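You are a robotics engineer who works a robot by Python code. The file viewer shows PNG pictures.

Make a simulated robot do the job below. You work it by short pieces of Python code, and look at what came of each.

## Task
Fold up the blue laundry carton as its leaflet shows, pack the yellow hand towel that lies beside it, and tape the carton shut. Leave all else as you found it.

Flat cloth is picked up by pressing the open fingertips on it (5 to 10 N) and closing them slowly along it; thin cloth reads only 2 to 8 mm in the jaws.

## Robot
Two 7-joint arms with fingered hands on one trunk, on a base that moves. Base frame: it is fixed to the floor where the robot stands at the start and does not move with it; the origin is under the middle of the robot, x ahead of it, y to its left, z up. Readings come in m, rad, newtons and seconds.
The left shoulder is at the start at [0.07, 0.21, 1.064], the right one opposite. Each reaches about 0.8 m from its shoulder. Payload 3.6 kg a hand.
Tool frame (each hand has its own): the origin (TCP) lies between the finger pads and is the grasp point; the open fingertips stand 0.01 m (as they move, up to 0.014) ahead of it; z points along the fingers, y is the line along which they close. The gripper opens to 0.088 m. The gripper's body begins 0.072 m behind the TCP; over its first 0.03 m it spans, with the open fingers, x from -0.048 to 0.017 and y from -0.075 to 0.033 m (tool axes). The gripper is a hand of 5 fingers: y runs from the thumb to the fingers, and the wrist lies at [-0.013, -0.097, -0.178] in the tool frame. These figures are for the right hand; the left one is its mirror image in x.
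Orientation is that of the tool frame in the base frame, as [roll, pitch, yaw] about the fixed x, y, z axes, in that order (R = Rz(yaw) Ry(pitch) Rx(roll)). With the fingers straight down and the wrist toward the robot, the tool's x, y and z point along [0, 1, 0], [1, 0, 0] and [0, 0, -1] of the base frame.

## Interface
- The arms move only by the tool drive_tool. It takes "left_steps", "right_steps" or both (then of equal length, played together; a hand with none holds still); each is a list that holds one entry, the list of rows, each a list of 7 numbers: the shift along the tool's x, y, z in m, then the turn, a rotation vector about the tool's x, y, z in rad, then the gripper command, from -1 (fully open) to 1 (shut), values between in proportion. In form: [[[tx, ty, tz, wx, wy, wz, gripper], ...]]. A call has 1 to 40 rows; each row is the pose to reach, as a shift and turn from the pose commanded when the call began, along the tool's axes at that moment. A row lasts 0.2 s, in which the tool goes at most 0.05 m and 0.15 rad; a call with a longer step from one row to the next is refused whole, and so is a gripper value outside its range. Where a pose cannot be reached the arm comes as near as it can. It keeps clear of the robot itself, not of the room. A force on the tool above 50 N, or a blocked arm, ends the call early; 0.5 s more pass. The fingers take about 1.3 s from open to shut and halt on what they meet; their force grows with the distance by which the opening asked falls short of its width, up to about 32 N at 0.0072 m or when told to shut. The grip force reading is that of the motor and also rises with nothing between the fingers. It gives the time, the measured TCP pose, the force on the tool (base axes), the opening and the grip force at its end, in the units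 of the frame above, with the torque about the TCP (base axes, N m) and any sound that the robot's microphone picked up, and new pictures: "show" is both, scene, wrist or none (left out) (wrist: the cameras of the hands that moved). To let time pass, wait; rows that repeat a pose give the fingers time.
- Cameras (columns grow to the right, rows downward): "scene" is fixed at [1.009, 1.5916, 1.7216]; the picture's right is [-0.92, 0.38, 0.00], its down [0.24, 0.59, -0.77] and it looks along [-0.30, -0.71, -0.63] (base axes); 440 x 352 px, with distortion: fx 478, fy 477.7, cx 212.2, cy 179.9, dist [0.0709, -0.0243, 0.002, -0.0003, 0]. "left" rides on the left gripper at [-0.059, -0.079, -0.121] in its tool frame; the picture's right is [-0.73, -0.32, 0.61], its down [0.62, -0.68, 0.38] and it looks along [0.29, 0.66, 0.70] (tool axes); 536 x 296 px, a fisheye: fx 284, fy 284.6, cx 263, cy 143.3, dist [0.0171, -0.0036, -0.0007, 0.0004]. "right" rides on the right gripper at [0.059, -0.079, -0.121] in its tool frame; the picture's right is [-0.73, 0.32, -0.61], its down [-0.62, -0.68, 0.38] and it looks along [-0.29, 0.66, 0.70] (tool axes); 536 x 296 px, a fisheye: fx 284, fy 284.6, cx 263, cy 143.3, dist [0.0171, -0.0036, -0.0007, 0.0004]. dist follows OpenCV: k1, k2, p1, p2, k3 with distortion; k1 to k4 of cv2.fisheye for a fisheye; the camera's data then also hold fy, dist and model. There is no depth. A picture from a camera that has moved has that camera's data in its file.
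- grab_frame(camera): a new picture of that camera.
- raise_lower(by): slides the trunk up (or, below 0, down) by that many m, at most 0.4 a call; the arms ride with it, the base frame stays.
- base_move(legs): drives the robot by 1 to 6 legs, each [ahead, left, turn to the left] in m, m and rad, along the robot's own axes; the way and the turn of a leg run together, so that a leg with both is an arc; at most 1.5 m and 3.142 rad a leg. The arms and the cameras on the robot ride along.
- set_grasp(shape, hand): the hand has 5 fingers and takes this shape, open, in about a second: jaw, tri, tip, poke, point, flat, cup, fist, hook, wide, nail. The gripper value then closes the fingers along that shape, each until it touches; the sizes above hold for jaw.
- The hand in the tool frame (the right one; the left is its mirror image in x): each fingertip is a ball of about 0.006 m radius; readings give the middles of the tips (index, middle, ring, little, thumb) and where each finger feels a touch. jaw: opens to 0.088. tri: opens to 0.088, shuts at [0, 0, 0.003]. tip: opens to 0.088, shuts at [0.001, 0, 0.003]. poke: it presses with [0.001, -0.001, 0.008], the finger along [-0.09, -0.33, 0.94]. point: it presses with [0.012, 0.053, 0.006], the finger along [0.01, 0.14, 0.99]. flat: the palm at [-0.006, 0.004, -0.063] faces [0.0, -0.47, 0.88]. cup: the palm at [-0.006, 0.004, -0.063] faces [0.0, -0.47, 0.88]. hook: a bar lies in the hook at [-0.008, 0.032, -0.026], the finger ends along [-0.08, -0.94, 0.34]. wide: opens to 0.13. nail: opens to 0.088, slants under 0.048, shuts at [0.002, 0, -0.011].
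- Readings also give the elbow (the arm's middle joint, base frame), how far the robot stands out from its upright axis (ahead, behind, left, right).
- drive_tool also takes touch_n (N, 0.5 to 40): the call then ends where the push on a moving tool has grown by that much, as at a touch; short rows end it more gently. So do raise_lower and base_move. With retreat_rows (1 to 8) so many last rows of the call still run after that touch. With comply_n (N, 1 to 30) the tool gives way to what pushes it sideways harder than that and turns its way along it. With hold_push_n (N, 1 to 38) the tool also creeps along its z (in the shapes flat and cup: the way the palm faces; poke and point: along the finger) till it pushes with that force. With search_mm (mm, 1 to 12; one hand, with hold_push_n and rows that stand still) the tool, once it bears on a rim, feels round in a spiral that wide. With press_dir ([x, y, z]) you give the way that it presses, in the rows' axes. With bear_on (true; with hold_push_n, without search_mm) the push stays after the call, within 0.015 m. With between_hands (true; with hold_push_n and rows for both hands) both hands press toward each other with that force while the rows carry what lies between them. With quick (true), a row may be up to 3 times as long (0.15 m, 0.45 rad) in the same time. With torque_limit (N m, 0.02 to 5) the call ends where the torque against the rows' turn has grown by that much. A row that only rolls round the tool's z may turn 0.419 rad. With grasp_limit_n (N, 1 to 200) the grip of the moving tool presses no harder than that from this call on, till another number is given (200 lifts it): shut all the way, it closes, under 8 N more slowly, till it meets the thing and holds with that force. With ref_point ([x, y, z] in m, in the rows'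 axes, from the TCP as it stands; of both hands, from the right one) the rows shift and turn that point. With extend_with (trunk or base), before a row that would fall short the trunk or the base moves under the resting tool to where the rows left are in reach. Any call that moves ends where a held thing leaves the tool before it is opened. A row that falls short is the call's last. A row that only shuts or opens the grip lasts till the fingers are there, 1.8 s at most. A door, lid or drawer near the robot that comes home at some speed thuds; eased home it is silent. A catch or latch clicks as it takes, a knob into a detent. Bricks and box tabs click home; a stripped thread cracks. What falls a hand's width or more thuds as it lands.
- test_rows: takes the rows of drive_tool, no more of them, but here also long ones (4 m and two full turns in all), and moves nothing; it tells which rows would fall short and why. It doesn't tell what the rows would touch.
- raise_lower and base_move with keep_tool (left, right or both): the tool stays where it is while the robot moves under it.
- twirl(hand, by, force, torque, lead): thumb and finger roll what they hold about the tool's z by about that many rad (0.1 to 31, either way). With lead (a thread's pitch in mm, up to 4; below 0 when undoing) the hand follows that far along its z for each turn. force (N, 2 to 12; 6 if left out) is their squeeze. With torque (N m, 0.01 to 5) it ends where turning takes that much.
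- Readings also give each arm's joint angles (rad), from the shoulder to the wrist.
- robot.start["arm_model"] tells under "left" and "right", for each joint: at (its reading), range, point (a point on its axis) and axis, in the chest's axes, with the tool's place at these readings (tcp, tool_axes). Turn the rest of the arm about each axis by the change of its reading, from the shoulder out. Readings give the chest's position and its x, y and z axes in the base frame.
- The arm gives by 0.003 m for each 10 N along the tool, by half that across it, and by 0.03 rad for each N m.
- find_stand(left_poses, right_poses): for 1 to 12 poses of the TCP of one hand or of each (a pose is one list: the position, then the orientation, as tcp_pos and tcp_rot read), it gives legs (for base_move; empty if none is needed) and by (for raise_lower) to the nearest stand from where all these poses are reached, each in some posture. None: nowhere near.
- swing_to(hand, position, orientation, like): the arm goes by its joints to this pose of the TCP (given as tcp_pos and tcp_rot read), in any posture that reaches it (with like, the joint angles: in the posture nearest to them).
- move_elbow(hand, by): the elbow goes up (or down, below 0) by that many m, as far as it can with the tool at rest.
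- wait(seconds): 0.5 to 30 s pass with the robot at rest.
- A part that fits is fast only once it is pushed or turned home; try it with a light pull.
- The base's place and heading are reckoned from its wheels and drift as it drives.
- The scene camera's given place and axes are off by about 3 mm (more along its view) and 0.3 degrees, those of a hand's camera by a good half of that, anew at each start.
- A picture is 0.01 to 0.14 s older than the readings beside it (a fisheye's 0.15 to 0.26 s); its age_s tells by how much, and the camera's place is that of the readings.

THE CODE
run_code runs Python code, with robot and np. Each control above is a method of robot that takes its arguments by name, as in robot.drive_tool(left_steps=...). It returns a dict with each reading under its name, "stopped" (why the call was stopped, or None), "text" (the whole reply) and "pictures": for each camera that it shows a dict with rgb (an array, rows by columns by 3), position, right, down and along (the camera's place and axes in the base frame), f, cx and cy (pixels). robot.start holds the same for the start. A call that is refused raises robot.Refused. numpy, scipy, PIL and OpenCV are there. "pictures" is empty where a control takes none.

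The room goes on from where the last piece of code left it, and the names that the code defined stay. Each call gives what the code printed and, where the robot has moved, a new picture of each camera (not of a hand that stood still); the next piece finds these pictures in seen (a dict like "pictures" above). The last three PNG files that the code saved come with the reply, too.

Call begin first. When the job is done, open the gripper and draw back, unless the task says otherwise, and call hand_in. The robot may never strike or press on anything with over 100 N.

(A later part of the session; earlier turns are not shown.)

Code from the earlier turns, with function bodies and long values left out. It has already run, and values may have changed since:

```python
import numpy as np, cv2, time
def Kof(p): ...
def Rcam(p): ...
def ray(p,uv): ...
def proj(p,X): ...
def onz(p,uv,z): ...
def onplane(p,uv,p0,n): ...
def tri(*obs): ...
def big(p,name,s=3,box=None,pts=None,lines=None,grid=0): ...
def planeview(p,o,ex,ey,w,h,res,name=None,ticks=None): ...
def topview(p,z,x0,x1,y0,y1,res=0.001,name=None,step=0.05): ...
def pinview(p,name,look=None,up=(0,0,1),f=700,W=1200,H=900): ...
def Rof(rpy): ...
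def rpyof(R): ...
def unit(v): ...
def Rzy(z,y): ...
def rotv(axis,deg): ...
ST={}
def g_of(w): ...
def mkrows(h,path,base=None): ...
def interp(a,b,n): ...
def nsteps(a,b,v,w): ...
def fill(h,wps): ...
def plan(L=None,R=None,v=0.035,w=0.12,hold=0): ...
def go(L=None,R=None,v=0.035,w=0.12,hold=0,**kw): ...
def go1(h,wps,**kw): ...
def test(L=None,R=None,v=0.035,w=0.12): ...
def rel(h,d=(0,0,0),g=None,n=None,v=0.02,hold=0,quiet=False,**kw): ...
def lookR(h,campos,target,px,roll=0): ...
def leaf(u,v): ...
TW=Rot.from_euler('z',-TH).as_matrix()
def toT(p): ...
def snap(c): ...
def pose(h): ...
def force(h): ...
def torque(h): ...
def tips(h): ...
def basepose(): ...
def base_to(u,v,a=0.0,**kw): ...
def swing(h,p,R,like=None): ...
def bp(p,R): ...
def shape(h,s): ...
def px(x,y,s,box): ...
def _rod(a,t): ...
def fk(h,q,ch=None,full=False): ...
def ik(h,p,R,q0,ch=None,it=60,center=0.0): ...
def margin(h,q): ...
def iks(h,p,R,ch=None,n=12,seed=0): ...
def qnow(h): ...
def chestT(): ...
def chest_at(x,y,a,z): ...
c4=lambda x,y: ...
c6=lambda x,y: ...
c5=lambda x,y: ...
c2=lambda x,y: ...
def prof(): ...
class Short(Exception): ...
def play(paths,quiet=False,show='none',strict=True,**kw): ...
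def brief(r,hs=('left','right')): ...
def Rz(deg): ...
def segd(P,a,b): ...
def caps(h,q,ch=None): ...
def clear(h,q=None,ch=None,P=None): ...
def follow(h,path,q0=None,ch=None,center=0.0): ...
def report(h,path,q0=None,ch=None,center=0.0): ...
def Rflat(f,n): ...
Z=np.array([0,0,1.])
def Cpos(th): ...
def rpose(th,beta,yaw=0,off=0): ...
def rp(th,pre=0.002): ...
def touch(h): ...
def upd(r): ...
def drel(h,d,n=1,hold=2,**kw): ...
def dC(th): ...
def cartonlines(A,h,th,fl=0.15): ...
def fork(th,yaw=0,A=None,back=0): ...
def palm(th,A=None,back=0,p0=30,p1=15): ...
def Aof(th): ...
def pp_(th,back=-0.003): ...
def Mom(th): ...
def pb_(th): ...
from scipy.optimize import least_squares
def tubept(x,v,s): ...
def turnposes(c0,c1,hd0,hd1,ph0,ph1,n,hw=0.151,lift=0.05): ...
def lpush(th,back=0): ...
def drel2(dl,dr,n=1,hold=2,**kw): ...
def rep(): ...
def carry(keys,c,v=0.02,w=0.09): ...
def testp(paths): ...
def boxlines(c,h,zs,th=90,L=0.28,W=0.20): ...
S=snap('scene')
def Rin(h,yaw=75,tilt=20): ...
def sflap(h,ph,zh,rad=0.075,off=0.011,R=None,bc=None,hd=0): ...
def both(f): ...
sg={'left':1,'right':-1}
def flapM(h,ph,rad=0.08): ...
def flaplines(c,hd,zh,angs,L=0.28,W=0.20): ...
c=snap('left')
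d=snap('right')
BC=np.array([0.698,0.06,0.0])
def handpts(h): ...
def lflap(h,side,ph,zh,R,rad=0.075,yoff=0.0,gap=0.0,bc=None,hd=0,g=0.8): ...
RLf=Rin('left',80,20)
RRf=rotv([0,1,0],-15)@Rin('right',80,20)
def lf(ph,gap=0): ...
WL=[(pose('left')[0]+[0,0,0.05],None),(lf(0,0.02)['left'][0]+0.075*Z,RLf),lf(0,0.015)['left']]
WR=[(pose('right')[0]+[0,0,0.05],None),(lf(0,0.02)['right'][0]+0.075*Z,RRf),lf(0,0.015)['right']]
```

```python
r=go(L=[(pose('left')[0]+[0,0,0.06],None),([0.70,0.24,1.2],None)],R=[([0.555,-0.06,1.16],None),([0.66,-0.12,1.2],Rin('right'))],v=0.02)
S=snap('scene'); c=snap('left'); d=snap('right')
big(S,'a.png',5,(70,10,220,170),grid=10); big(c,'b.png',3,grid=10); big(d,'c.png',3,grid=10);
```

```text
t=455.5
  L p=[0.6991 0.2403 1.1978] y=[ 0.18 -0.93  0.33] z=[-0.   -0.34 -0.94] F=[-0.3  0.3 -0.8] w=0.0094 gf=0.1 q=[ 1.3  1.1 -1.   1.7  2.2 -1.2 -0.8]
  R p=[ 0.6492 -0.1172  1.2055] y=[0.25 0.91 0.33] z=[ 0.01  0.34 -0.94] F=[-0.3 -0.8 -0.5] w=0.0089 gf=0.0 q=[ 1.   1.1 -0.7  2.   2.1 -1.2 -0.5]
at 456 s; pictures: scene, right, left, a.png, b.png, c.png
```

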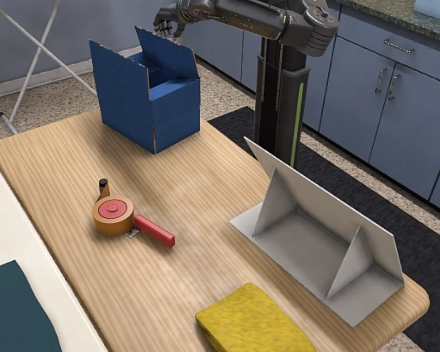

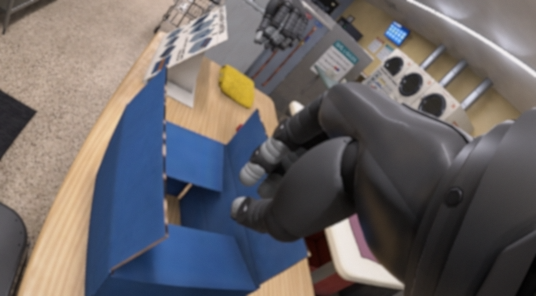

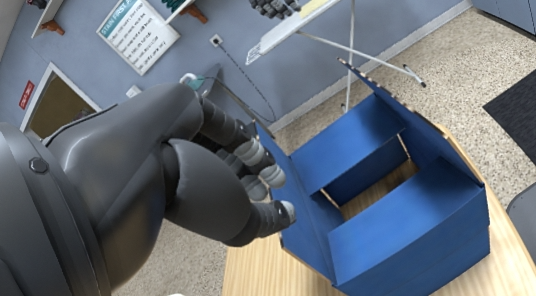

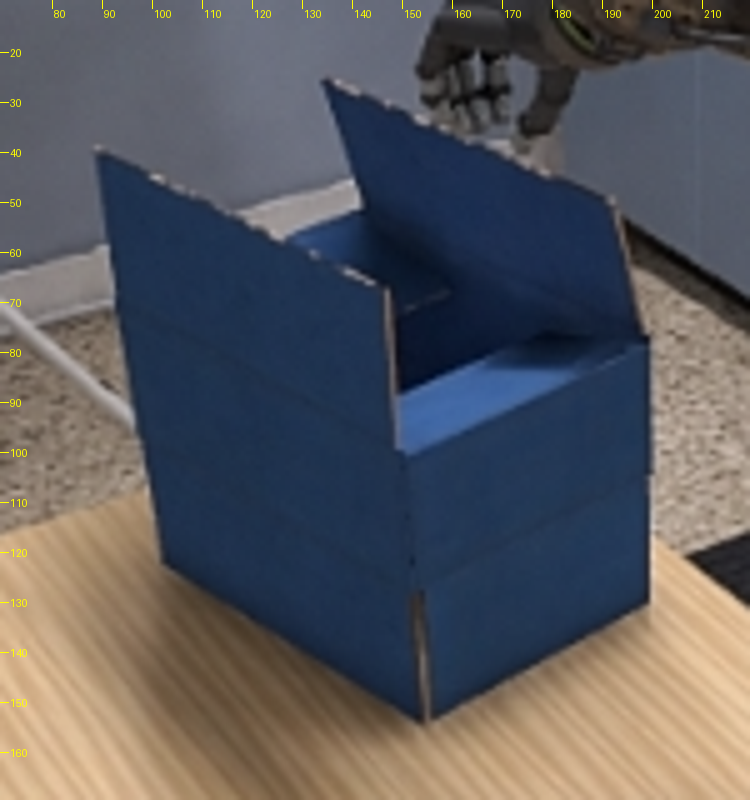

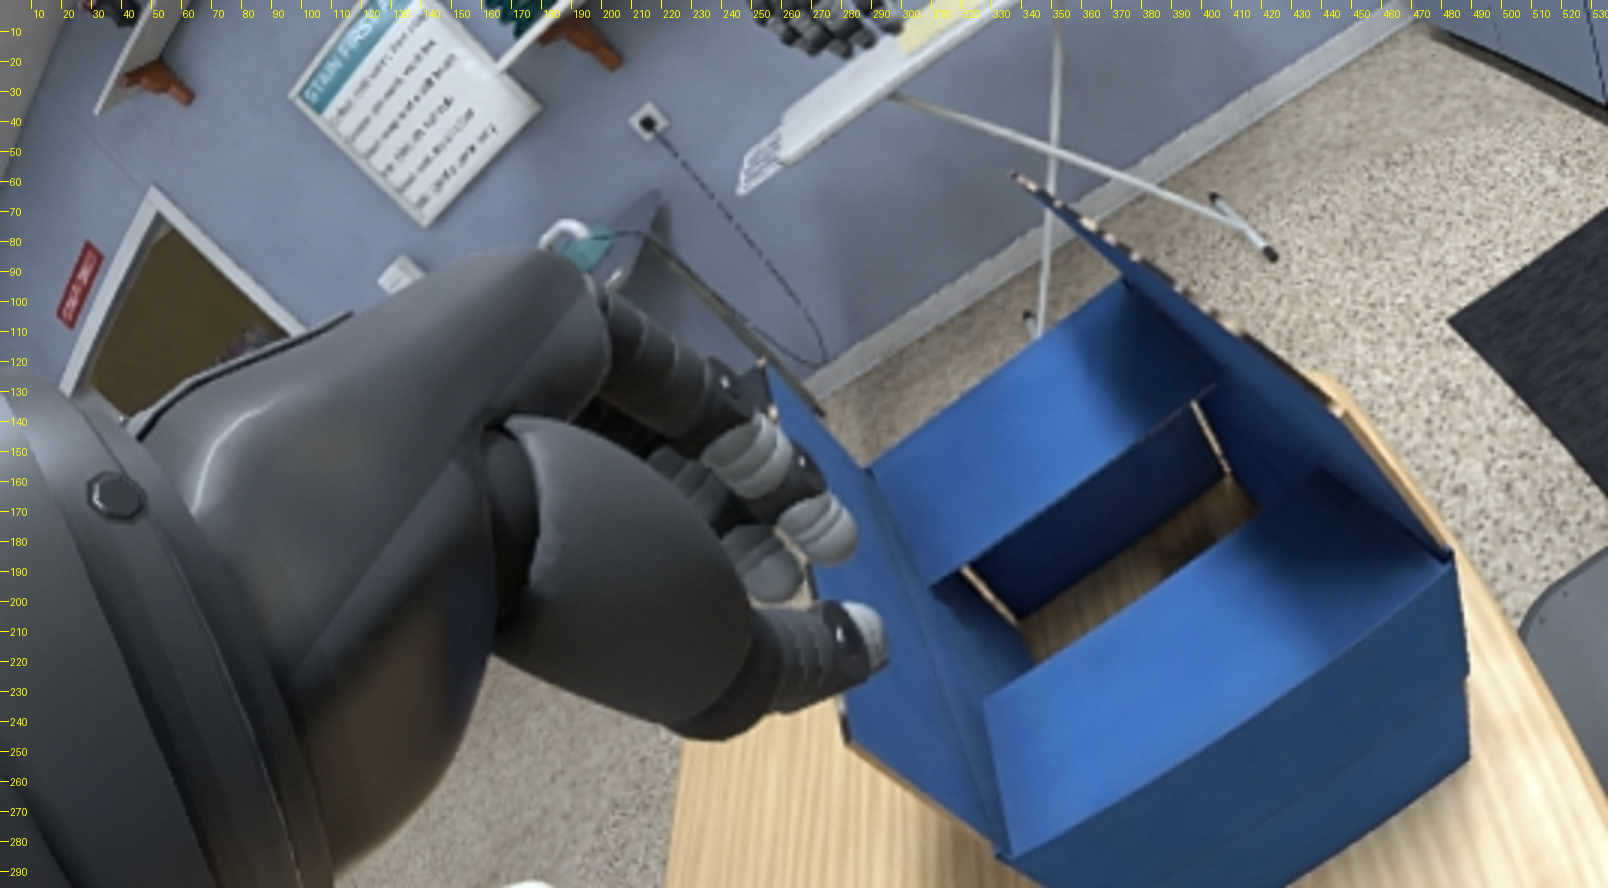

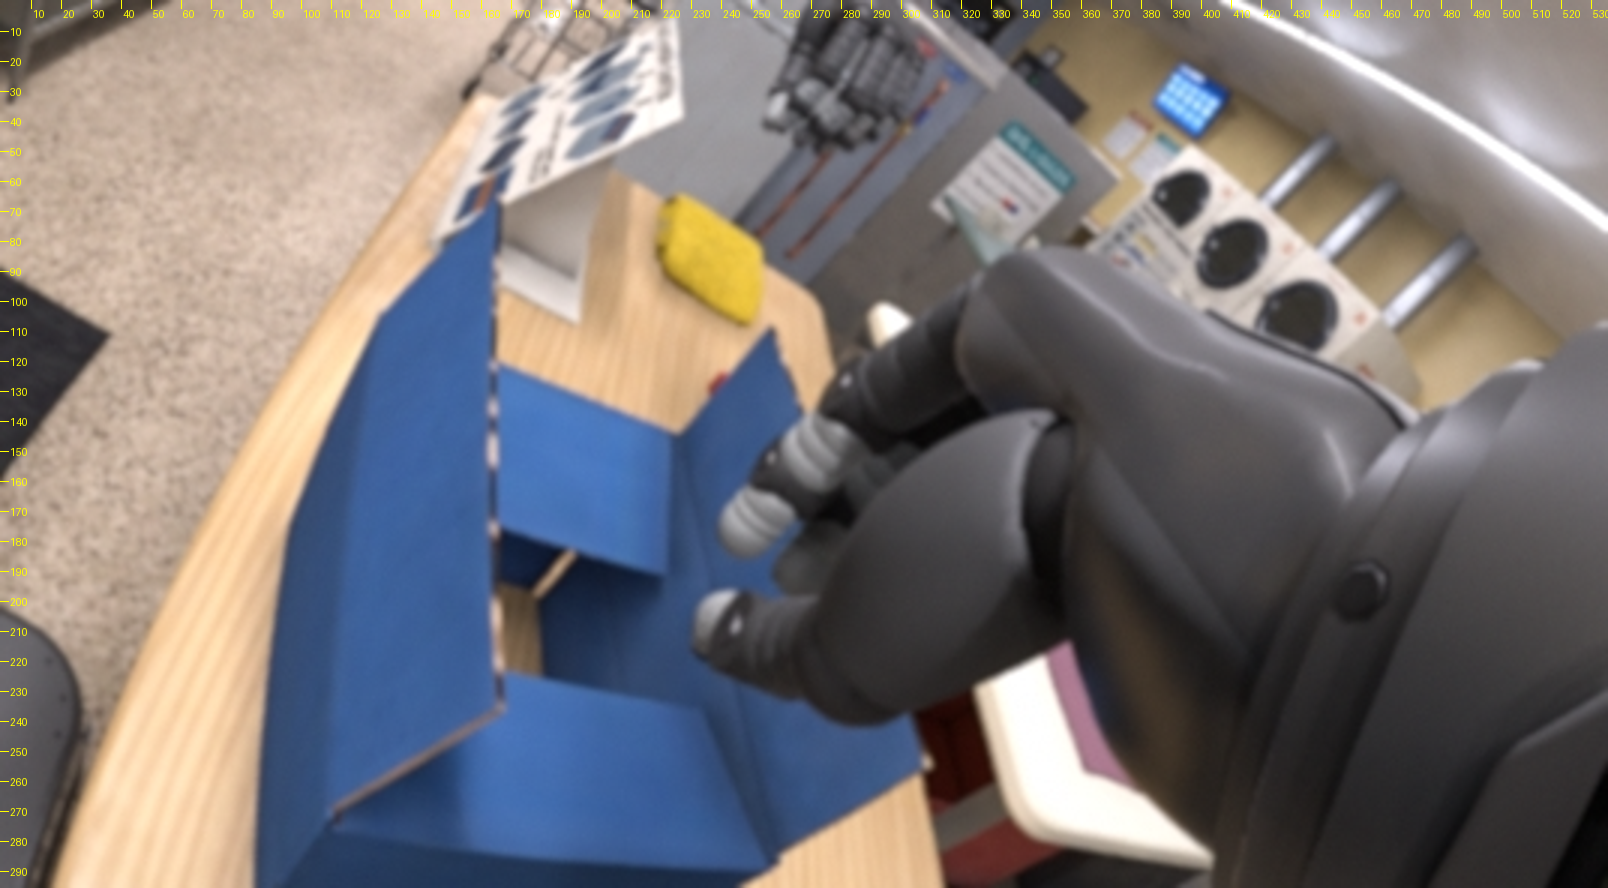

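```python
def boxpt(x,name,zh):
    cx,cy,hd,sh,an,af,al,ar=x
    a=Rz(hd+sh)@[1,0,0]; l=Rz(hd)@[0,1,0]; o=np.array([cx,cy,0])
    sx=1 if name[0]=='F' else -1; sy=1 if name[1]=='L' else -1
    k=name[2]
    if k=='b': return o+sx*0.101*a+sy*0.141*l+0.8*Z
    if k=='m': return o+sx*0.101*a+sy*0.141*l+(zh-0.1)*Z
    if k=='h': return o+sx*0.101*a+sy*0.141*l+zh*Z
    if k=='t':
        t=np.radians(af if sx>0 else an); n=Rz(hd)@[sx,0,0]
        return o+sx*0.1*a+sy*0.137*l+zh*Z+0.1*(np.cos(t)*Z-np.sin(t)*n)
    if k=='s':
        t=np.radians(al if sy>0 else ar); n=Rz(hd+sh)@[0,sy,0]
        return o+sx*0.097*a+sy*0.14*l+zh*Z+0.1*(np.cos(t)*Z-np.sin(t)*n)
def fitbox(O,zh,x0):
    x0=np.array(x0,float)
    f=lambda x:np.r_[np.concatenate([proj(p,boxpt(x,nm,zh))-uv for p,uv,nm in O]),0.01*(x[3:]-x0[3:])]
    o=least_squares(f,x0); print(o.x.round(4),'res',np.abs(o.fun[:2*len(O)]).reshape(-1,2).max(1).round(1)); return o.x
def ob(p,s,box,lst): return [(p,px(x,y,s,box),nm) for x,y,nm in lst]
Oc=ob(c,3,(0,0),[(1013,176,'NRt'),(1338,410,'NLt'),(1455,560,'NLh'),(1003,860,'FLh'),(868,470,'FRh'),(763,362,'FRt'),(846,742,'FLt'),(1470,758,'NLb'),(928,590,'FRs'),(1217,385,'NRs'),(983,703,'FLs'),(1322,468,'NLs')])
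Od=ob(d,3,(0,0),[(499,200,'NLt'),(501,710,'NRt'),(330,820,'NRh'),(778,862,'FRh'),(680,434,'FLh'),(774,328,'FLt'),(927,765,'FRt'),(380,318,'NLh')])
Os=ob(S,5,(70,10),[(98,150,'FRt'),(387,290,'FLt'),(325,80,'NRt'),(613,200,'NLt'),(648,340,'NLh'),(403,452,'FLh'),(426,724,'FLb'),(650,602,'NLb'),(163,563,'FRb')])
x0=[0.7,0.06,10,0,15,0,105,105]
fitbox(Oc,1.0,x0); fitbox(Od,1.0,x0); fitbox(Os,1.0,x0); X=fitbox(Oc+Od,1.0,x0)
```

```text
[  0.6929   0.0523  11.24    -1.5573  12.6043   0.2955 107.699  107.4111] res [1.  2.4 2.2 1.4 1.6 0.4 1.6 1.8 0.5 0.4 0.3 0.5]
[  0.691    0.0567  11.2124  -1.2439  13.4802  -0.8688 105.     105.    ] res [0.5 0.3 0.8 1.  1.1 0.5 0.4 1.4]
[  0.6927   0.0487  11.3793  -1.726   10.8667   1.9364 105.     105.    ] res [0.9 0.4 0.3 0.4 0.6 0.4 0.5 0.3 0.4]
[  0.692    0.0544  11.182   -1.4496  12.7991   0.3877 106.5564 105.9868] res [0.9 3.7 0.9 0.2 1.2 0.8 3.3 1.6 0.5 0.6 0.1 0.1 0.2 2.2 2.2 1.9 0.7 1.2 2.5 1.4]
at 456 s; pictures: none, as the robot has not moved
```

```python
BC=np.array([X[0],X[1],0]); HD=10.5
def B2W(p): return BC+Rz(HD)@np.array(p,float)
def under(h,ph,rad=0.088,gap=0.0,zh=1.0,sl=28):
    """hand h lifts the opposite short flap from below"""
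    s=sg[h]; t=np.radians(ph); b=np.radians(sl)
    u=np.array([0,s*np.sin(t),np.cos(t)]); n=np.array([0,-s*np.cos(t),np.sin(t)])
    tip=np.array([0.008,-s*0.14,zh])+rad*u-(0.009+gap)*n
    R=Rz(HD)@Rz(-s*-12)@Rflat([0,-s*np.cos(b),-np.sin(b)],[0,0,-1])
    return B2W(tip)-R@np.array([s*0.009,0.087,-0.015]),R,-1
def holdpose(h,z): 
    R=Rz(HD)@Rin(h,75,10); return B2W([0.0,sg[h]*0.136,z+0.008])-R@np.array([sg[h]*0.004,0.0,0.002]),R,0.8
r=go(L=[([0.68,0.30,1.2],None)])
r=shape('left','flat')
p,R,_=under('left',107,0.112,0.006); print(p,R@[0,0.882,0.471])
WL=[(p+[0,0.09,0.16],R,-1),(p+[0,0.04,0.05],R),(p,R),under('left',107,0.088,0.006)]
WR=[holdpose('right',1.15),holdpose('right',1.08),holdpose('right',1.03),holdpose('right',1.015)]
testp(plan(L=WL+[under('left',66)],R=WR+[holdpose('right',1.0)])); report('left',plan(L=WL)['left']);
```

```text
t=456.5
  L p=[0.6788 0.3008 1.2009] y=[ 0.18 -0.93  0.33] z=[-0.   -0.34 -0.94] F=[-0.3  0.6 -0.4] w=0.0094 gf=0.1 q=[ 1.3  1.2 -1.   1.7  2.3 -1.3 -0.9]
[0.6651 0.0961 0.9378] [ 0.3378 -0.8156 -0.4694]
14 rows: every row is in reach
left maxerr 0.000 0.000 minmargin 0.18 leaf 0.205 qend [ 1.09  0.64 -1.43  1.86  1.13 -0.88  0.03]
at 457 s; pictures: scene, left
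```

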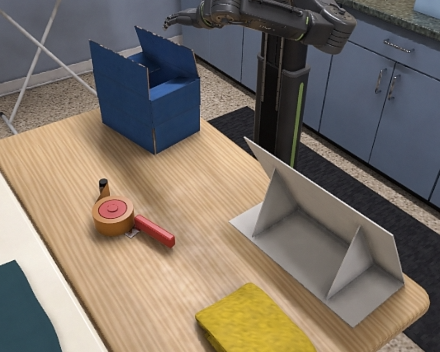

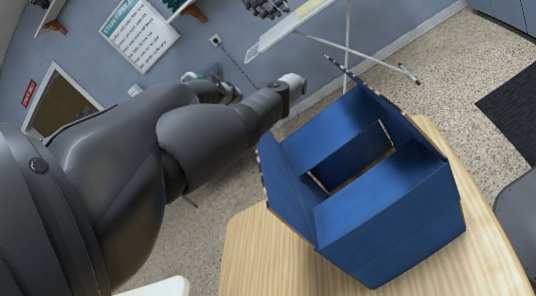

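```python
def under(h,ph,rad=0.088,gap=0.0,zh=1.0,sl=28):
    s=sg[h]; t=np.radians(ph); b=np.radians(sl)
    u=np.array([0,s*np.sin(t),np.cos(t)]); n=np.array([0,-s*np.cos(t),np.sin(t)])
    tip=np.array([0.032,-s*0.14,zh])+rad*u-(0.009+gap)*n
    R=Rz(HD)@Rflat([0,-s*np.cos(b),-np.sin(b)],[0,0,-1])
    return B2W(tip)-R@np.array([s*0.009,0.087,-0.015]),R,-1
def holdpose(h,z): 
    R=Rz(HD)@Rin(h,80,15); return B2W([0.01,sg[h]*0.134,z+0.008])-R@np.array([sg[h]*0.004,0.0,0.002]),R,0.8
def lift_short(h,to=68):
    o='right' if h=='left' else 'left'
    p,R,_=under(h,107,0.114,0.004)
    Wh=[(p+Rz(HD)@[0,sg[h]*0.09,0.16],R,-1),(p+Rz(HD)@[0,sg[h]*0.03,0.05],R)]
    Wo=[holdpose(o,1.15),holdpose(o,1.02)]
    r=go(**{h[0].upper():Wh,o[0].upper():Wo})
    r=rel(o,[0,0,-0.035],v=0.005,touch_n=3); r=drel(o,[0,0,-0.001])
    r=go1(h,[(p,R),under(h,107,0.088,0.004)],v=0.008,touch_n=2); 
    if r['stopped']: raise Short('touched')
    r=play({h:[under(h,t) for t in np.linspace(105,to,12)]+[under(h,to)]*2},quiet=True); rep()
lift_short('left')
big(snap('scene'),'a.png',4,(50,0,250,190));
```

```text
t=460.3
  L p=[0.7007 0.1398 0.9875] y=[ 0.18 -0.98  0.01] z=[ 0.   -0.01 -1.  ] F=[0.5 0.5 0. ] w=0.0809 gf=0.0 q=[ 1.2  0.8 -1.3  1.8  1.6 -1.  -0.5]
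  R p=[ 0.7216 -0.0767  1.0311] y=[-0.    0.97  0.26] z=[-0.05  0.26 -0.96] F=[-0.6  0.5 -0.8] w=0.0089 gf=0.1 q=[ 1.2  0.8 -1.3  1.5  2.1 -1.1 -1.1]
t=462.1
  R p=[ 0.7224 -0.0772  1.0105] y=[-0.    0.97  0.26] z=[-0.05  0.26 -0.97] F=[0.4 0.4 1.9] w=0.0081 gf=0.1 q=[ 1.2  0.8 -1.3  1.5  2.1 -1.1 -1.2]
  right_touch: [-, -, -, -, [0.0027, -0.0134, 0.0099]]
  stopped in row 7 (right hand): the force on the tool changed by as much as was asked; the commanded pose now lies on the row's line, as far along as the tool got
t=467.1
  L p=[0.7091 0.0909 0.9436] y=[ 0.18 -0.98  0.  ] z=[-0.01 -0.   -1.  ] F=[ 0.5  0.8 -1. ] w=0.0809 gf=0.1 q=[ 1.1  0.6 -1.4  1.6  1.5 -0.9 -0.5]
  left_touch: [[-0.01, 0.0787, -0.0317], -, -, -, -]
  right_touch: [-, -, -, -, [0.0024, -0.0149, 0.01]]
  stopped in row 12 (left hand): the force on the tool changed by as much as was asked; the commanded pose now lies on the row's line, as far along as the tool got
Traceback (most recent call last):
  File "code79", line 20, in <module>
    lift_short('left')
    ~~~~~~~~~~^^^^^^^^
  File "code79", line 18, in lift_short
    if r['stopped']: raise Short('touched')
                     ^^^^^^^^^^^^^^^^^^^^^^
Short: touched
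at 467 s; pictures: scene, right, left
```

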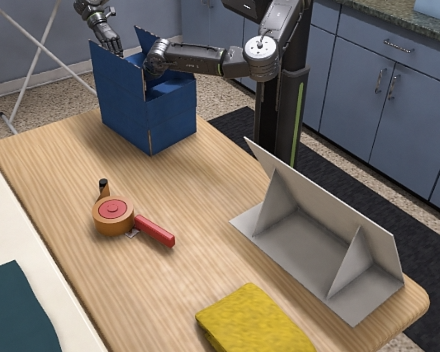

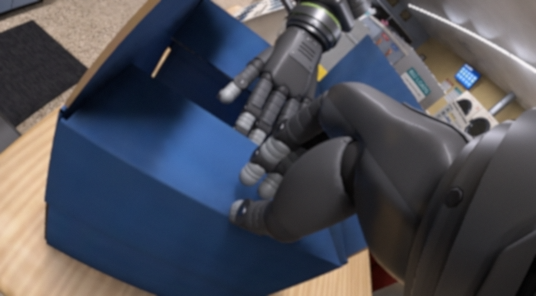

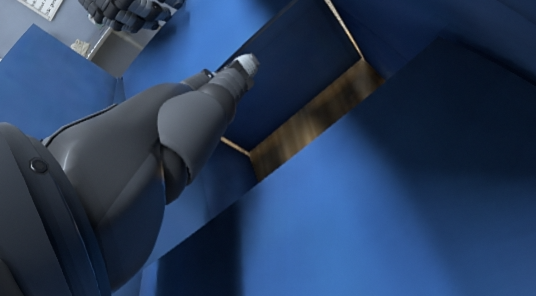

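```python
l_=Rz(HD)@[0,1,0]
r=drel('left',0.008*l_,n=2); r=drel('left',-0.012*Z,n=3); r=drel('left',-0.012*l_,n=4,touch_n=2); rep()
if not r['stopped']:
    r=play({'left':[under('left',t,gap=0.010) for t in np.linspace(105,62,14)]+[under('left',62,gap=0.010)]*2},quiet=True); rep()
S=snap('scene'); d=snap('right'); c=snap('left')
big(S,'a.png',5,(70,10,220,170),grid=10);
```

```text
L [0.71  0.085 0.932] [ 1.   0.1 -0.3] [] 
 R [ 0.722 -0.077  1.011] [0.3 0.2 0.3] [] 
L [0.708 0.092 1.008] [-0.6  3.  -3.2] [[0.718, 0.006, 1.027], [0.732, 0.009, 1.027], [0.747, 0.01, 1.026]] 
 R [ 0.723 -0.078  1.014] [ 0.4 -4.3  6.2] [[0.715, -0.067, 1.008], [0.728, -0.068, 1.008]]
at 475 s; pictures: scene, left, a.png
```

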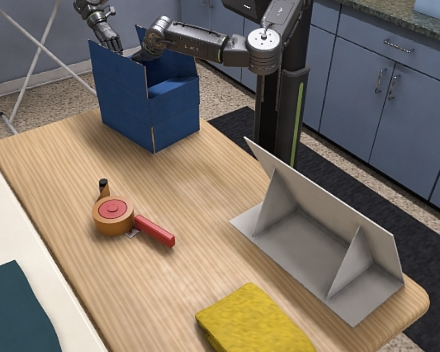

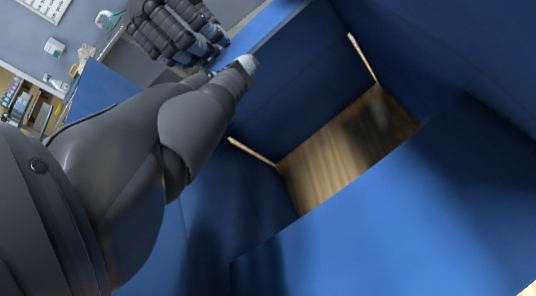

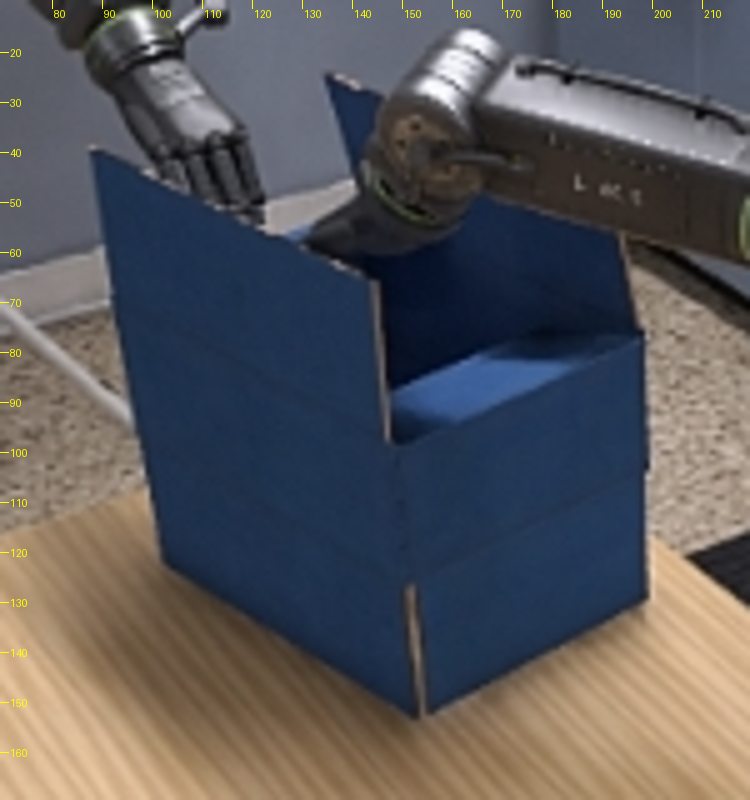

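```python
for dt in (1,4,10,10):
    r=upd(robot.wait(seconds=dt)); print(r['t'],(TW@np.array(r['left_mean force'])).round(2),(TW@np.array(r['right_mean force'])).round(2))
for t in (68,74,80,86,92,98):
    r=play({'left':[under('left',t,gap=0.010)]*4},quiet=True); print(t,force('left').round(1),[x for x in touch('left') if x])
    if not any(touch('left')): break
```

```text
475.8 [-0.85  4.97 -3.33] [ 1.27 -5.64  8.17]
479.8 [-1.16  6.24 -3.51] [ 1.14 -6.53 10.64]
489.8 [-1.02  4.73 -3.51] [ 1.32 -4.72 11.59]
499.8 [-0.77  4.03 -3.69] [ 1.13 -3.94 11.9 ]
68 [-0.7  3.4 -3.5] [[0.733, 0.009, 1.033]]
74 [ 0.   0.9 -0.4] [[0.733, 0.01, 1.019]]
80 [ 0.1  0.1 -1.2] []
at 504 s; pictures: scene, left
```

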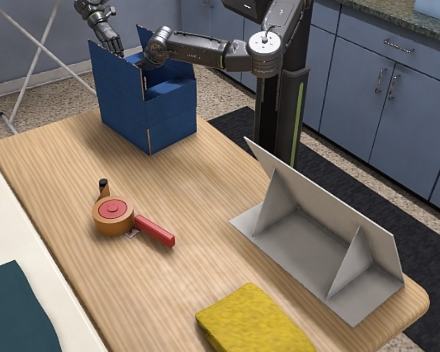

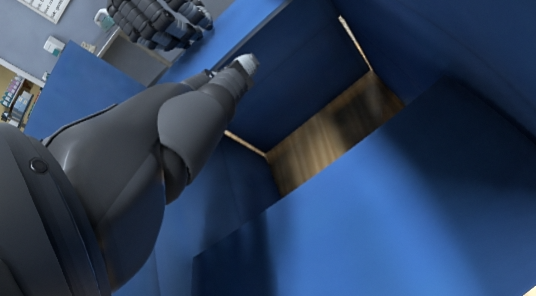

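```python
pL,RL=pose('left'); pR,RR=pose('right')
r=go(L=[(pL+0.035*l_,RL),(pL+0.06*l_+0.04*Z,RL),(pL+0.18*l_+0.16*Z,RL)],R=[(pR+0.01*Z,RR),(pR+0.04*Z-0.01*l_,RR),(pR+0.18*Z-0.06*l_,RR)],v=0.02)
r=shape('left','jaw')
r=go(L=[([0.70,0.24,1.2],Rin('left',80,20),0.8)],R=[([0.66,-0.12,1.2],Rin('right'))])
S=snap('scene'); c=snap('left'); d=snap('right')
big(c,'b.png',3,grid=10);
```

```text
t=507.8
  L p=[0.6761 0.2739 1.1416] y=[ 0.18 -0.98 -0.  ] z=[-0.  0. -1.] F=[ 0.7 -0.2 -0.4] w=0.0809 gf=0.1 q=[ 1.5  1.1 -1.3  1.8  2.  -1.3 -0.7]
  R p=[ 0.7335 -0.1367  1.1921] y=[-0.    0.97  0.25] z=[-0.05  0.25 -0.97] F=[ 0.4 -0.5 -0.2] w=0.0093 gf=0.0 q=[ 1.6  0.9 -1.4  1.4  2.4 -1.4 -1.1]
t=510.8
  L p=[0.6998 0.2385 1.2009] y=[ 0.18 -0.92  0.34] z=[ 0.   -0.34 -0.94] F=[0.  0.5 0.3] w=0.0094 gf=0.1 q=[ 1.4  1.1 -1.1  1.7  2.3 -1.2 -0.8]
  R p=[ 0.6589 -0.1194  1.1995] y=[0.26 0.91 0.33] z=[-0.    0.34 -0.94] F=[-0.1 -0.7  0.2] w=0.0084 gf=0.1 q=[ 1.6  1.2 -1.4  1.9  2.3 -1.  -0.7]
at 511 s; pictures: scene, right, left, b.png
```

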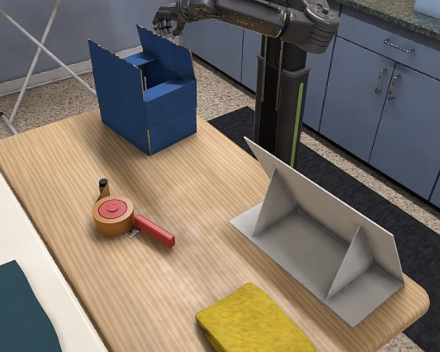

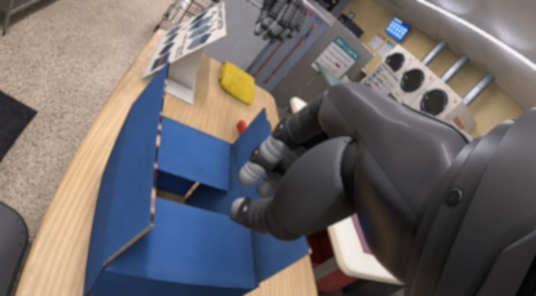

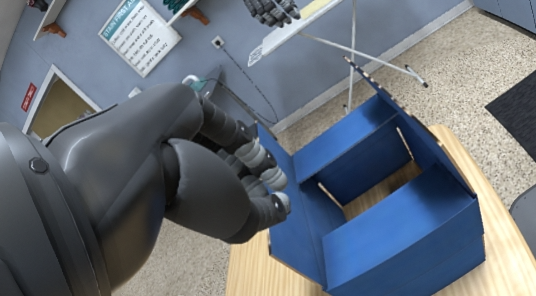

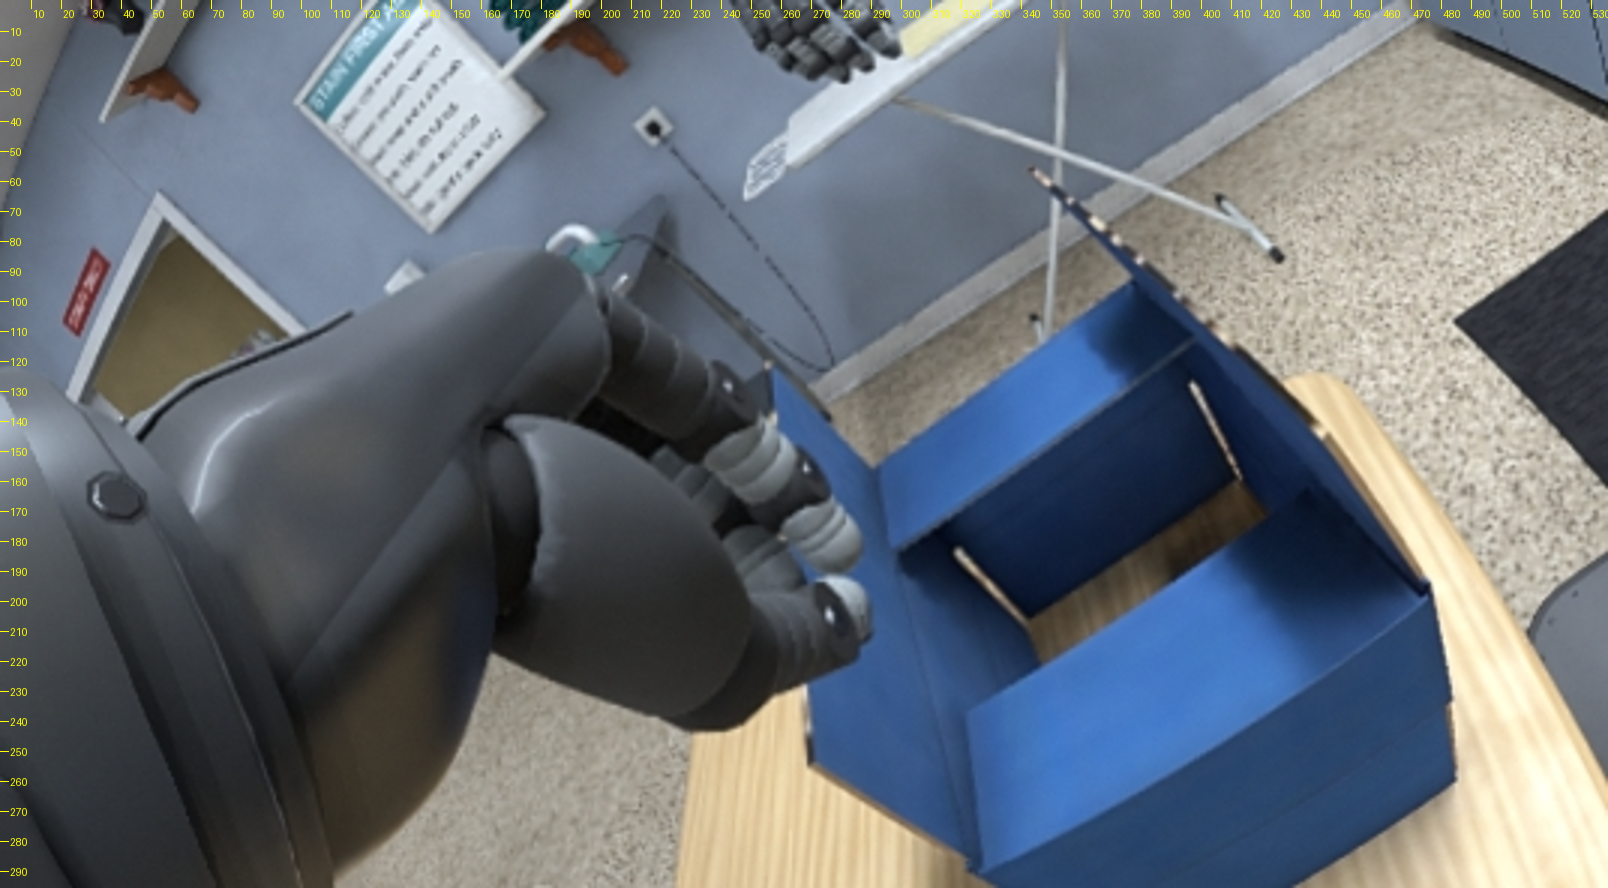

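```python
Oc=ob(c,3,(0,0),[(1032,170,'NRt'),(1322,432,'NLt'),(1432,592,'NLh'),(975,868,'FLh'),(874,468,'FRh'),(769,365,'FRt'),(811,762,'FLt'),(1455,780,'NLb'),(899,551,'FRs'),(1196,341,'NRs'),(965,715,'FLs'),(1307,489,'NLs')])
X=fitbox(Oc,1.0,X)
```

```text
[  0.6982   0.0495   7.2554   0.4962   8.5808  -1.2421 107.3984  83.5487] res [1.1 2.  2.6 0.7 0.9 0.4 1.3 2.3 1.2 0.7 1.  0.1]
at 511 s; pictures: none, as the robot has not moved
```

```python
BC=np.array([X[0],X[1],0]); HD=7.3; l_=Rz(HD)@[0,1,0]
r=go(R=[([0.68,-0.2,1.2],None)],quiet=True)
r=shape('right','flat')
h,o='right','left'
def underR(ph,rad=0.088,gap=0.012): return under('right',ph,rad,gap,sl=38)
p,R,_=underR(107,0.112)
Wh=[(p-0.09*l_+0.18*Z,R,-1),(p-0.02*l_+0.06*Z,R)]
Wo=[holdpose(o,1.15),holdpose(o,1.02)]
print(p)
if testp(plan(R=Wh+[(p,R)],L=Wo+[holdpose(o,1.0)])):
    r=go(R=Wh,L=Wo)
    r=rel(o,[0,0,-0.035],v=0.005,touch_n=3); r=drel(o,[0,0,-0.001])
    r=go1(h,[(p,R),underR(107)],v=0.008,touch_n=2); rep()
```

```text
[0.7273 0.0036 0.9473]
12 rows: every row is in reach
t=516.8
  L p=[0.6861 0.1838 1.0309] y=[ 0.29 -0.92  0.26] z=[ 0.03 -0.26 -0.96] F=[ 0.  -0.8  0. ] w=0.0093 gf=0.2 q=[ 1.2  1.  -1.3  1.9  1.9 -0.8 -0.7]
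  R p=[ 0.7316 -0.0149  1.0087] y=[-0.12  0.98 -0.17] z=[ 0.02 -0.17 -0.99] F=[ 0.  -0.7  0.5] w=0.0001 gf=0.0 q=[ 1.6  0.5 -1.8  1.5  2.  -1.  -0.9]
t=518.6
  L p=[0.6862 0.1847 1.0114] y=[ 0.29 -0.92  0.26] z=[ 0.03 -0.26 -0.96] F=[1.  0.4 1.5] w=0.0079 gf=0.1 q=[ 1.1  1.  -1.3  1.9  1.9 -0.7 -0.7]
  left_touch: [-, -, -, -, [-0.0024, -0.014, 0.0093]]
  stopped in row 7 (left hand): the force on the tool changed by as much as was asked; the commanded pose now lies on the row's line, as far along as the tool got
t=523.5
  R p=[0.7263 0.0187 0.9525] y=[-0.13  0.98 -0.18] z=[ 0.02 -0.18 -0.98] F=[-0.5  0.2 -0.6] w=0.0001 gf=0.0 q=[ 1.5  0.4 -1.9  1.4  2.  -0.9 -0.9]
  left_touch: [-, -, -, -, [0.0048, -0.0143, 0.0092]]
  right_touch: [-, [-0.0085, 0.0781, -0.0359], -, -, -]
  stopped in row 13 (right hand): the force on the tool changed by as much as was asked; the commanded pose now lies on the row's line, as far along as the tool got
L [0.687 0.186 1.012] [-0.5  1.  -0.2] [[0.688, 0.198, 0.999]] 
 R [0.726 0.019 0.952] [-0.5  0.2 -0.6] [[0.724, 0.102, 0.974]] stopped in row 13 (right hand): the force on the tool changed by as much as was asked; the commanded pose now lies on the row's line, as far along as the tool got
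at 524 s; pictures: scene, right, left
```

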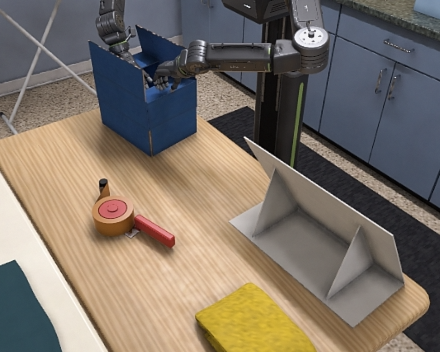

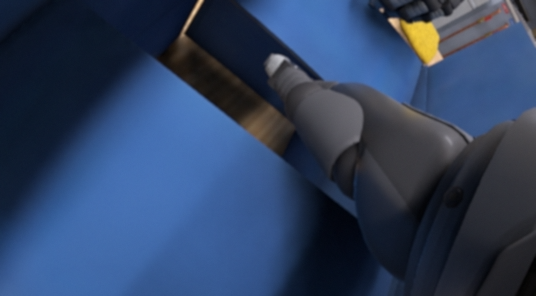

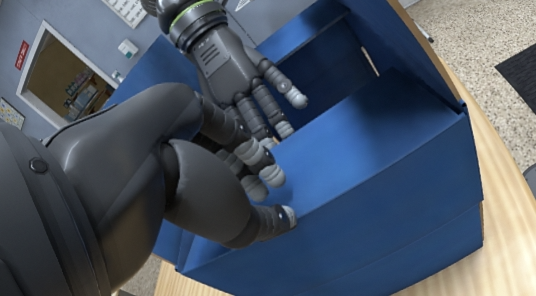

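```python
r=drel('right',-0.009*Z,n=3); r=drel('right',0.006*l_,n=3); rep()
r=drel('right',0.03*Z-0.003*l_,n=6); rep()
r=drel('right',0.024*Z,n=6); rep()
r=upd(robot.wait(seconds=3)); rep()
r=drel('right',-0.03*Z,n=6); rep()
```

```text
L [0.687 0.184 1.012] [-0.2 -0.5  1.1] [] 
 R [0.725 0.023 0.942] [ 0.3 -0.6 -0.5] [] 
L [0.686 0.184 1.012] [-0.4  3.8  1.8] [[0.686, 0.196, 1.0]] 
 R [0.725 0.021 0.97 ] [ 1.8 -3.4 -1.6] [[0.722, 0.103, 0.999]] 
L [0.686 0.184 1.012] [-0.2 -0.7  2.3] [[0.683, 0.17, 1.004], [0.695, 0.175, 1.005]] 
 R [0.724 0.021 0.996] [-0.5  0.1 -0.9] [[0.722, 0.1, 1.021]] 
L [0.687 0.184 1.014] [-2.1  0.2  5.4] [[0.682, 0.166, 1.008], [0.697, 0.175, 1.006]] 
 R [0.724 0.021 0.996] [ 0.3 -0.5 -1.3] [[0.721, 0.103, 1.021]] 
L [0.688 0.183 1.012] [ 0.  -1.1  4.5] [[0.681, 0.19, 1.0]] 
 R [0.725 0.02  0.967] [0.6 0.4 0.3] []
at 536 s; pictures: scene, right
```

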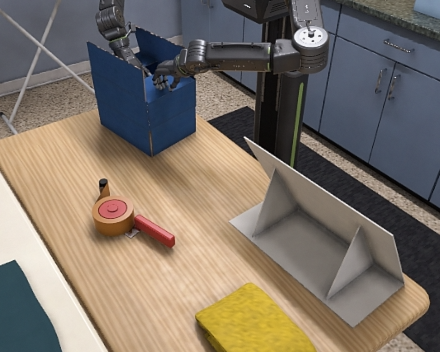

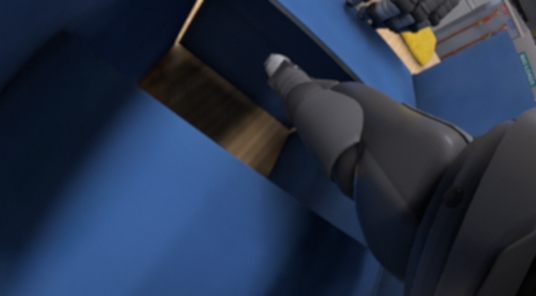

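```python
pL,RL=pose('left'); pR,RR=pose('right')
r=go(R=[(pR-0.022*l_+0.015*Z,RR),(pR-0.045*l_+0.06*Z,RR),(pR-0.16*l_+0.18*Z,RR)],L=[(pL+0.01*Z,RL),(pL+0.04*Z+0.01*l_,RL),([0.70,0.24,1.2],Rin('left',80,20))],v=0.02)
r=shape('right','jaw')
r=go(R=[([0.66,-0.12,1.2],Rin('right'),0.8)])
S=snap('scene'); c=snap('left'); d=snap('right')
big(c,'b.png',3,grid=10); big(S,'a.png',5,(70,10,220,170),grid=10);
```

```text
t=540.1
  L p=[0.6988 0.241  1.1984] y=[ 0.17 -0.92  0.34] z=[-0.   -0.34 -0.94] F=[0.8 0.5 0. ] w=0.0087 gf=0.1 q=[ 1.4  1.1 -1.1  1.7  2.2 -1.2 -0.8]
  R p=[ 0.7427 -0.1372  1.1455] y=[-0.13  0.98 -0.17] z=[ 0.02 -0.17 -0.98] F=[-0.2 -0.3  0.9] w=0.0001 gf=0.1 q=[ 2.   0.8 -1.9  1.4  2.3 -1.3 -1.2]
t=543.6
  R p=[ 0.6596 -0.1218  1.1984] y=[0.26 0.91 0.33] z=[ 0.    0.35 -0.94] F=[-0.2 -0.4  0.1] w=0.0094 gf=0.0 q=[ 2.   1.2 -1.8  1.9  2.5 -0.9 -0.8]
at 544 s; pictures: scene, right, left, b.png, a.png
```

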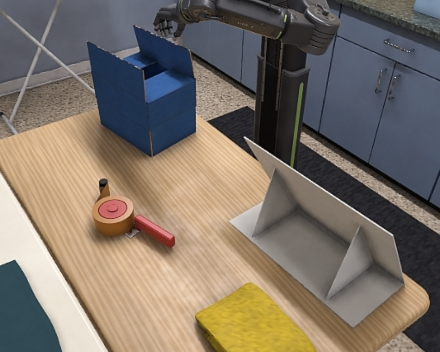

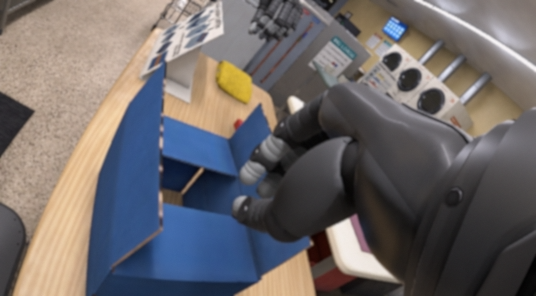

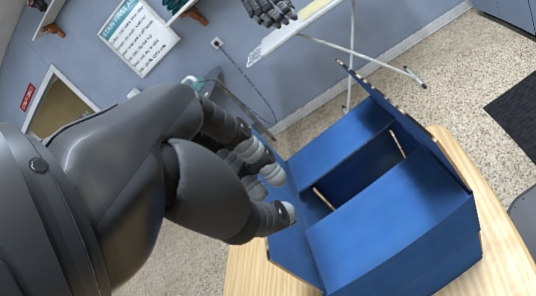

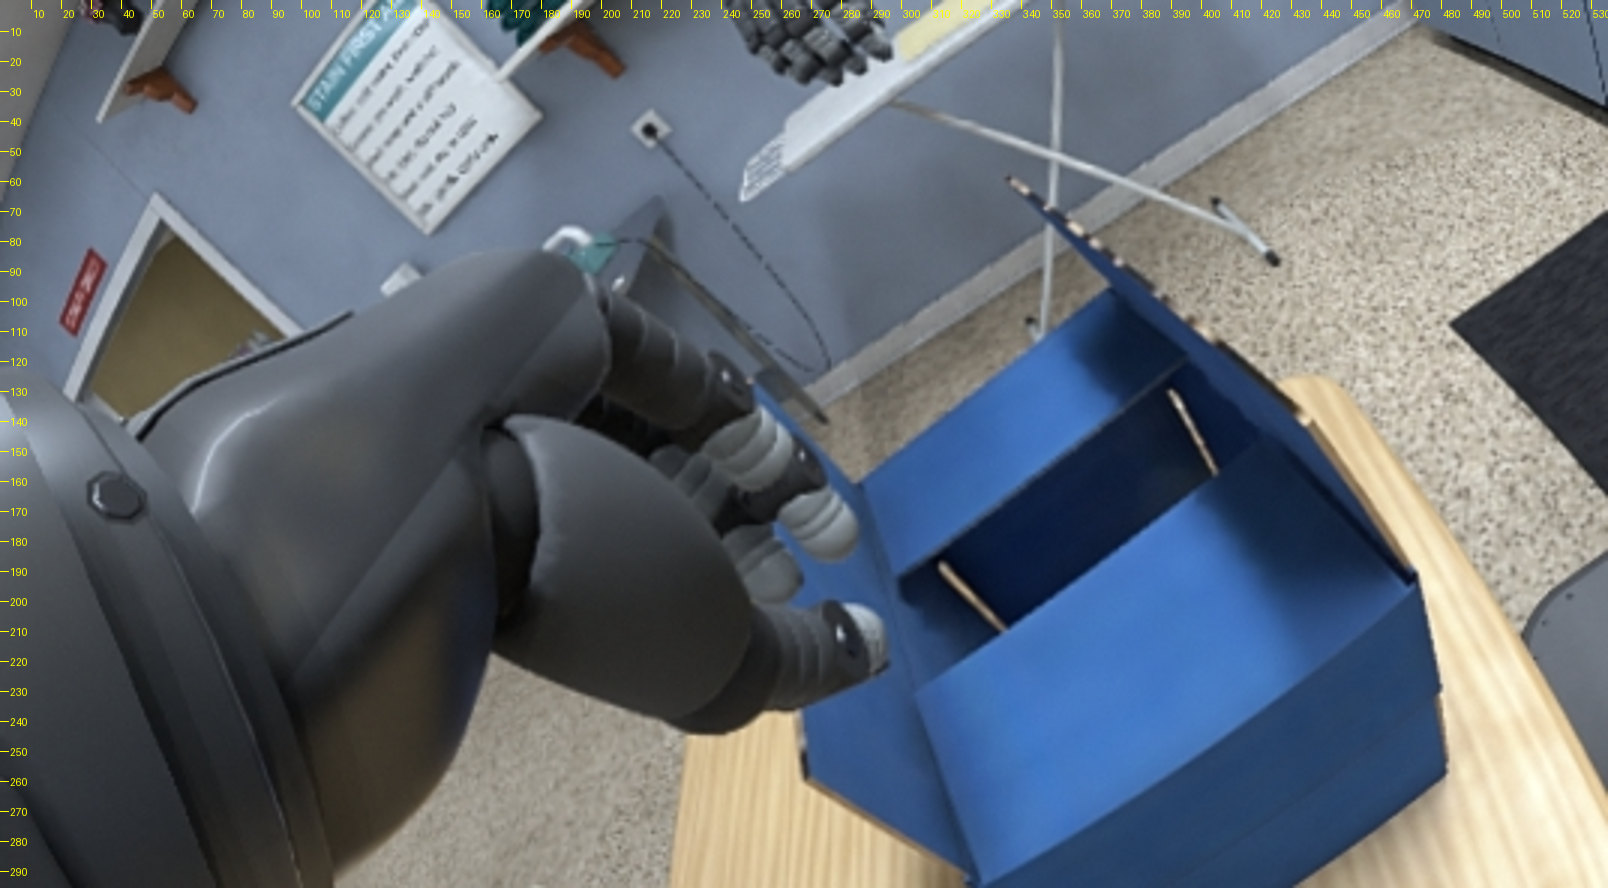

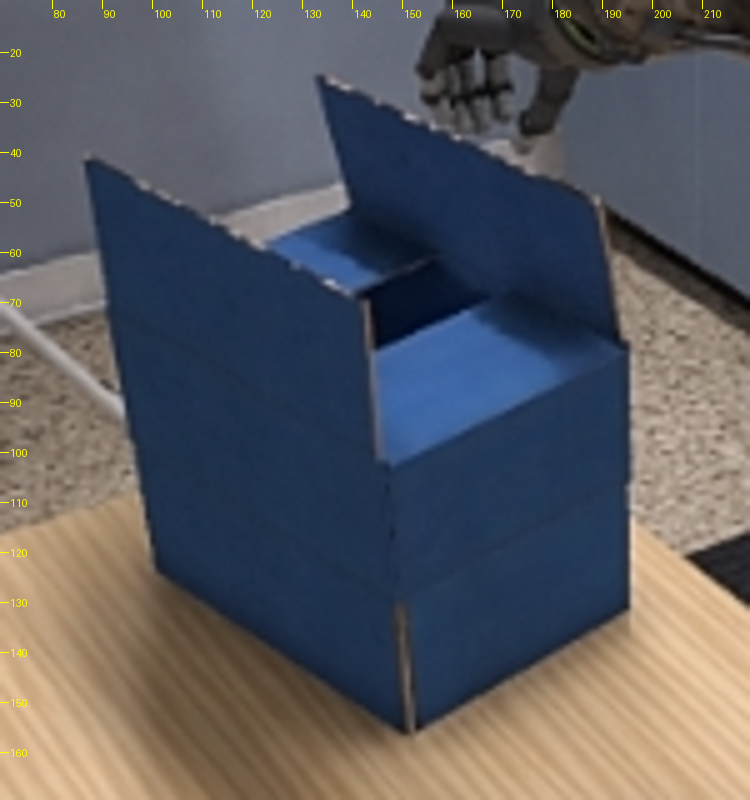

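```python
Oc=ob(c,3,(0,0),[(1008,177,'NRt'),(1305,420,'NLt'),(1420,582,'NLh'),(974,884,'FLh'),(860,484,'FRh'),(750,383,'FRt'),(807,778,'FLt'),(1447,772,'NLb'),(898,579,'FRs'),(1186,354,'NRs'),(916,693,'FLs'),(1256,444,'NLs')])
X=fitbox(Oc,1.0,X)
BC=np.array([X[0],X[1]+0.002,0]); HD=X[2]-0.5
r=go(L=[(None,None,-0.9)],hold=6,quiet=True)
RLf=Rin('left',87,6); RRf=rotv([0,1,0],-15)@Rin('right',80,20)
def lflap(h,side,ph,zh,R,rad=0.075,yoff=0.0,gap=0.0,g=0.8,hd=0,cenw=None):
    s=1 if side=='far' else -1; t=np.radians(ph)
    u=np.array([-s*np.sin(t),0,np.cos(t)]); n=np.array([s*np.cos(t),0,np.sin(t)])
    T=handpts(h)@R.T; cen=T[:3].mean(0) if cenw is None else T[cenw].mean(0)
    p=np.array([s*0.10,yoff,zh])+rad*u-cen; p=p-n*((p-np.array([s*0.10,0,zh]))@n)
    p=p+n*(0.0085+gap-(T@n).min())
    return BC+Rz(hd)@p,Rz(hd)@R,g
def lf(ph,gap=0):
    hd=HD*np.interp(ph,[10,50],[1,0.0])
    return dict(left=lflap('left','far',ph,1.0,RLf,rad=np.interp(ph,[50,90],[0.075,0.06]),yoff=0.0,gap=gap,g=-0.9,hd=hd,cenw=[0,4]),right=lflap('right','near',ph,1.0,RRf,rad=np.interp(ph,[50,90],[0.075,0.055]),yoff=-0.005,gap=gap,hd=hd))
for p in (0,45,90): print(lf(p)['left'][0],lf(p)['right'][0])
WL=[(lf(0,0.02)['left'][0]+0.085*Z,lf(0)['left'][1],-0.9),lf(0,0.012)['left']]
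WR=[(lf(5,0.02)['right'][0]+0.075*Z+[0.02,0,0],lf(0)['right'][1]),lf(8,0.012)['right']]
testp(plan(L=WL+[lf(p)['left'] for p in (10,30,60,90)],R=WR+[lf(p)['right'] for p in (10,30,60,90)]))
```

```text
[ 0.704   0.0523  9.7524  1.9814  8.5481 -1.1815 88.3561 89.2752] res [0.1 1.9 3.2 0.9 1.3 0.6 1.4 1.9 0.5 0.8 0.3 1.1]
[0.8135 0.0717 1.0772] [0.5663 0.0184 1.0713]
[0.7617 0.055  1.0637] [0.6369 0.0396 1.0593]
[0.7463 0.0539 1.0155] [0.6486 0.041  1.0149]
16 rows: every row is in reach
at 546 s; pictures: scene, left
```

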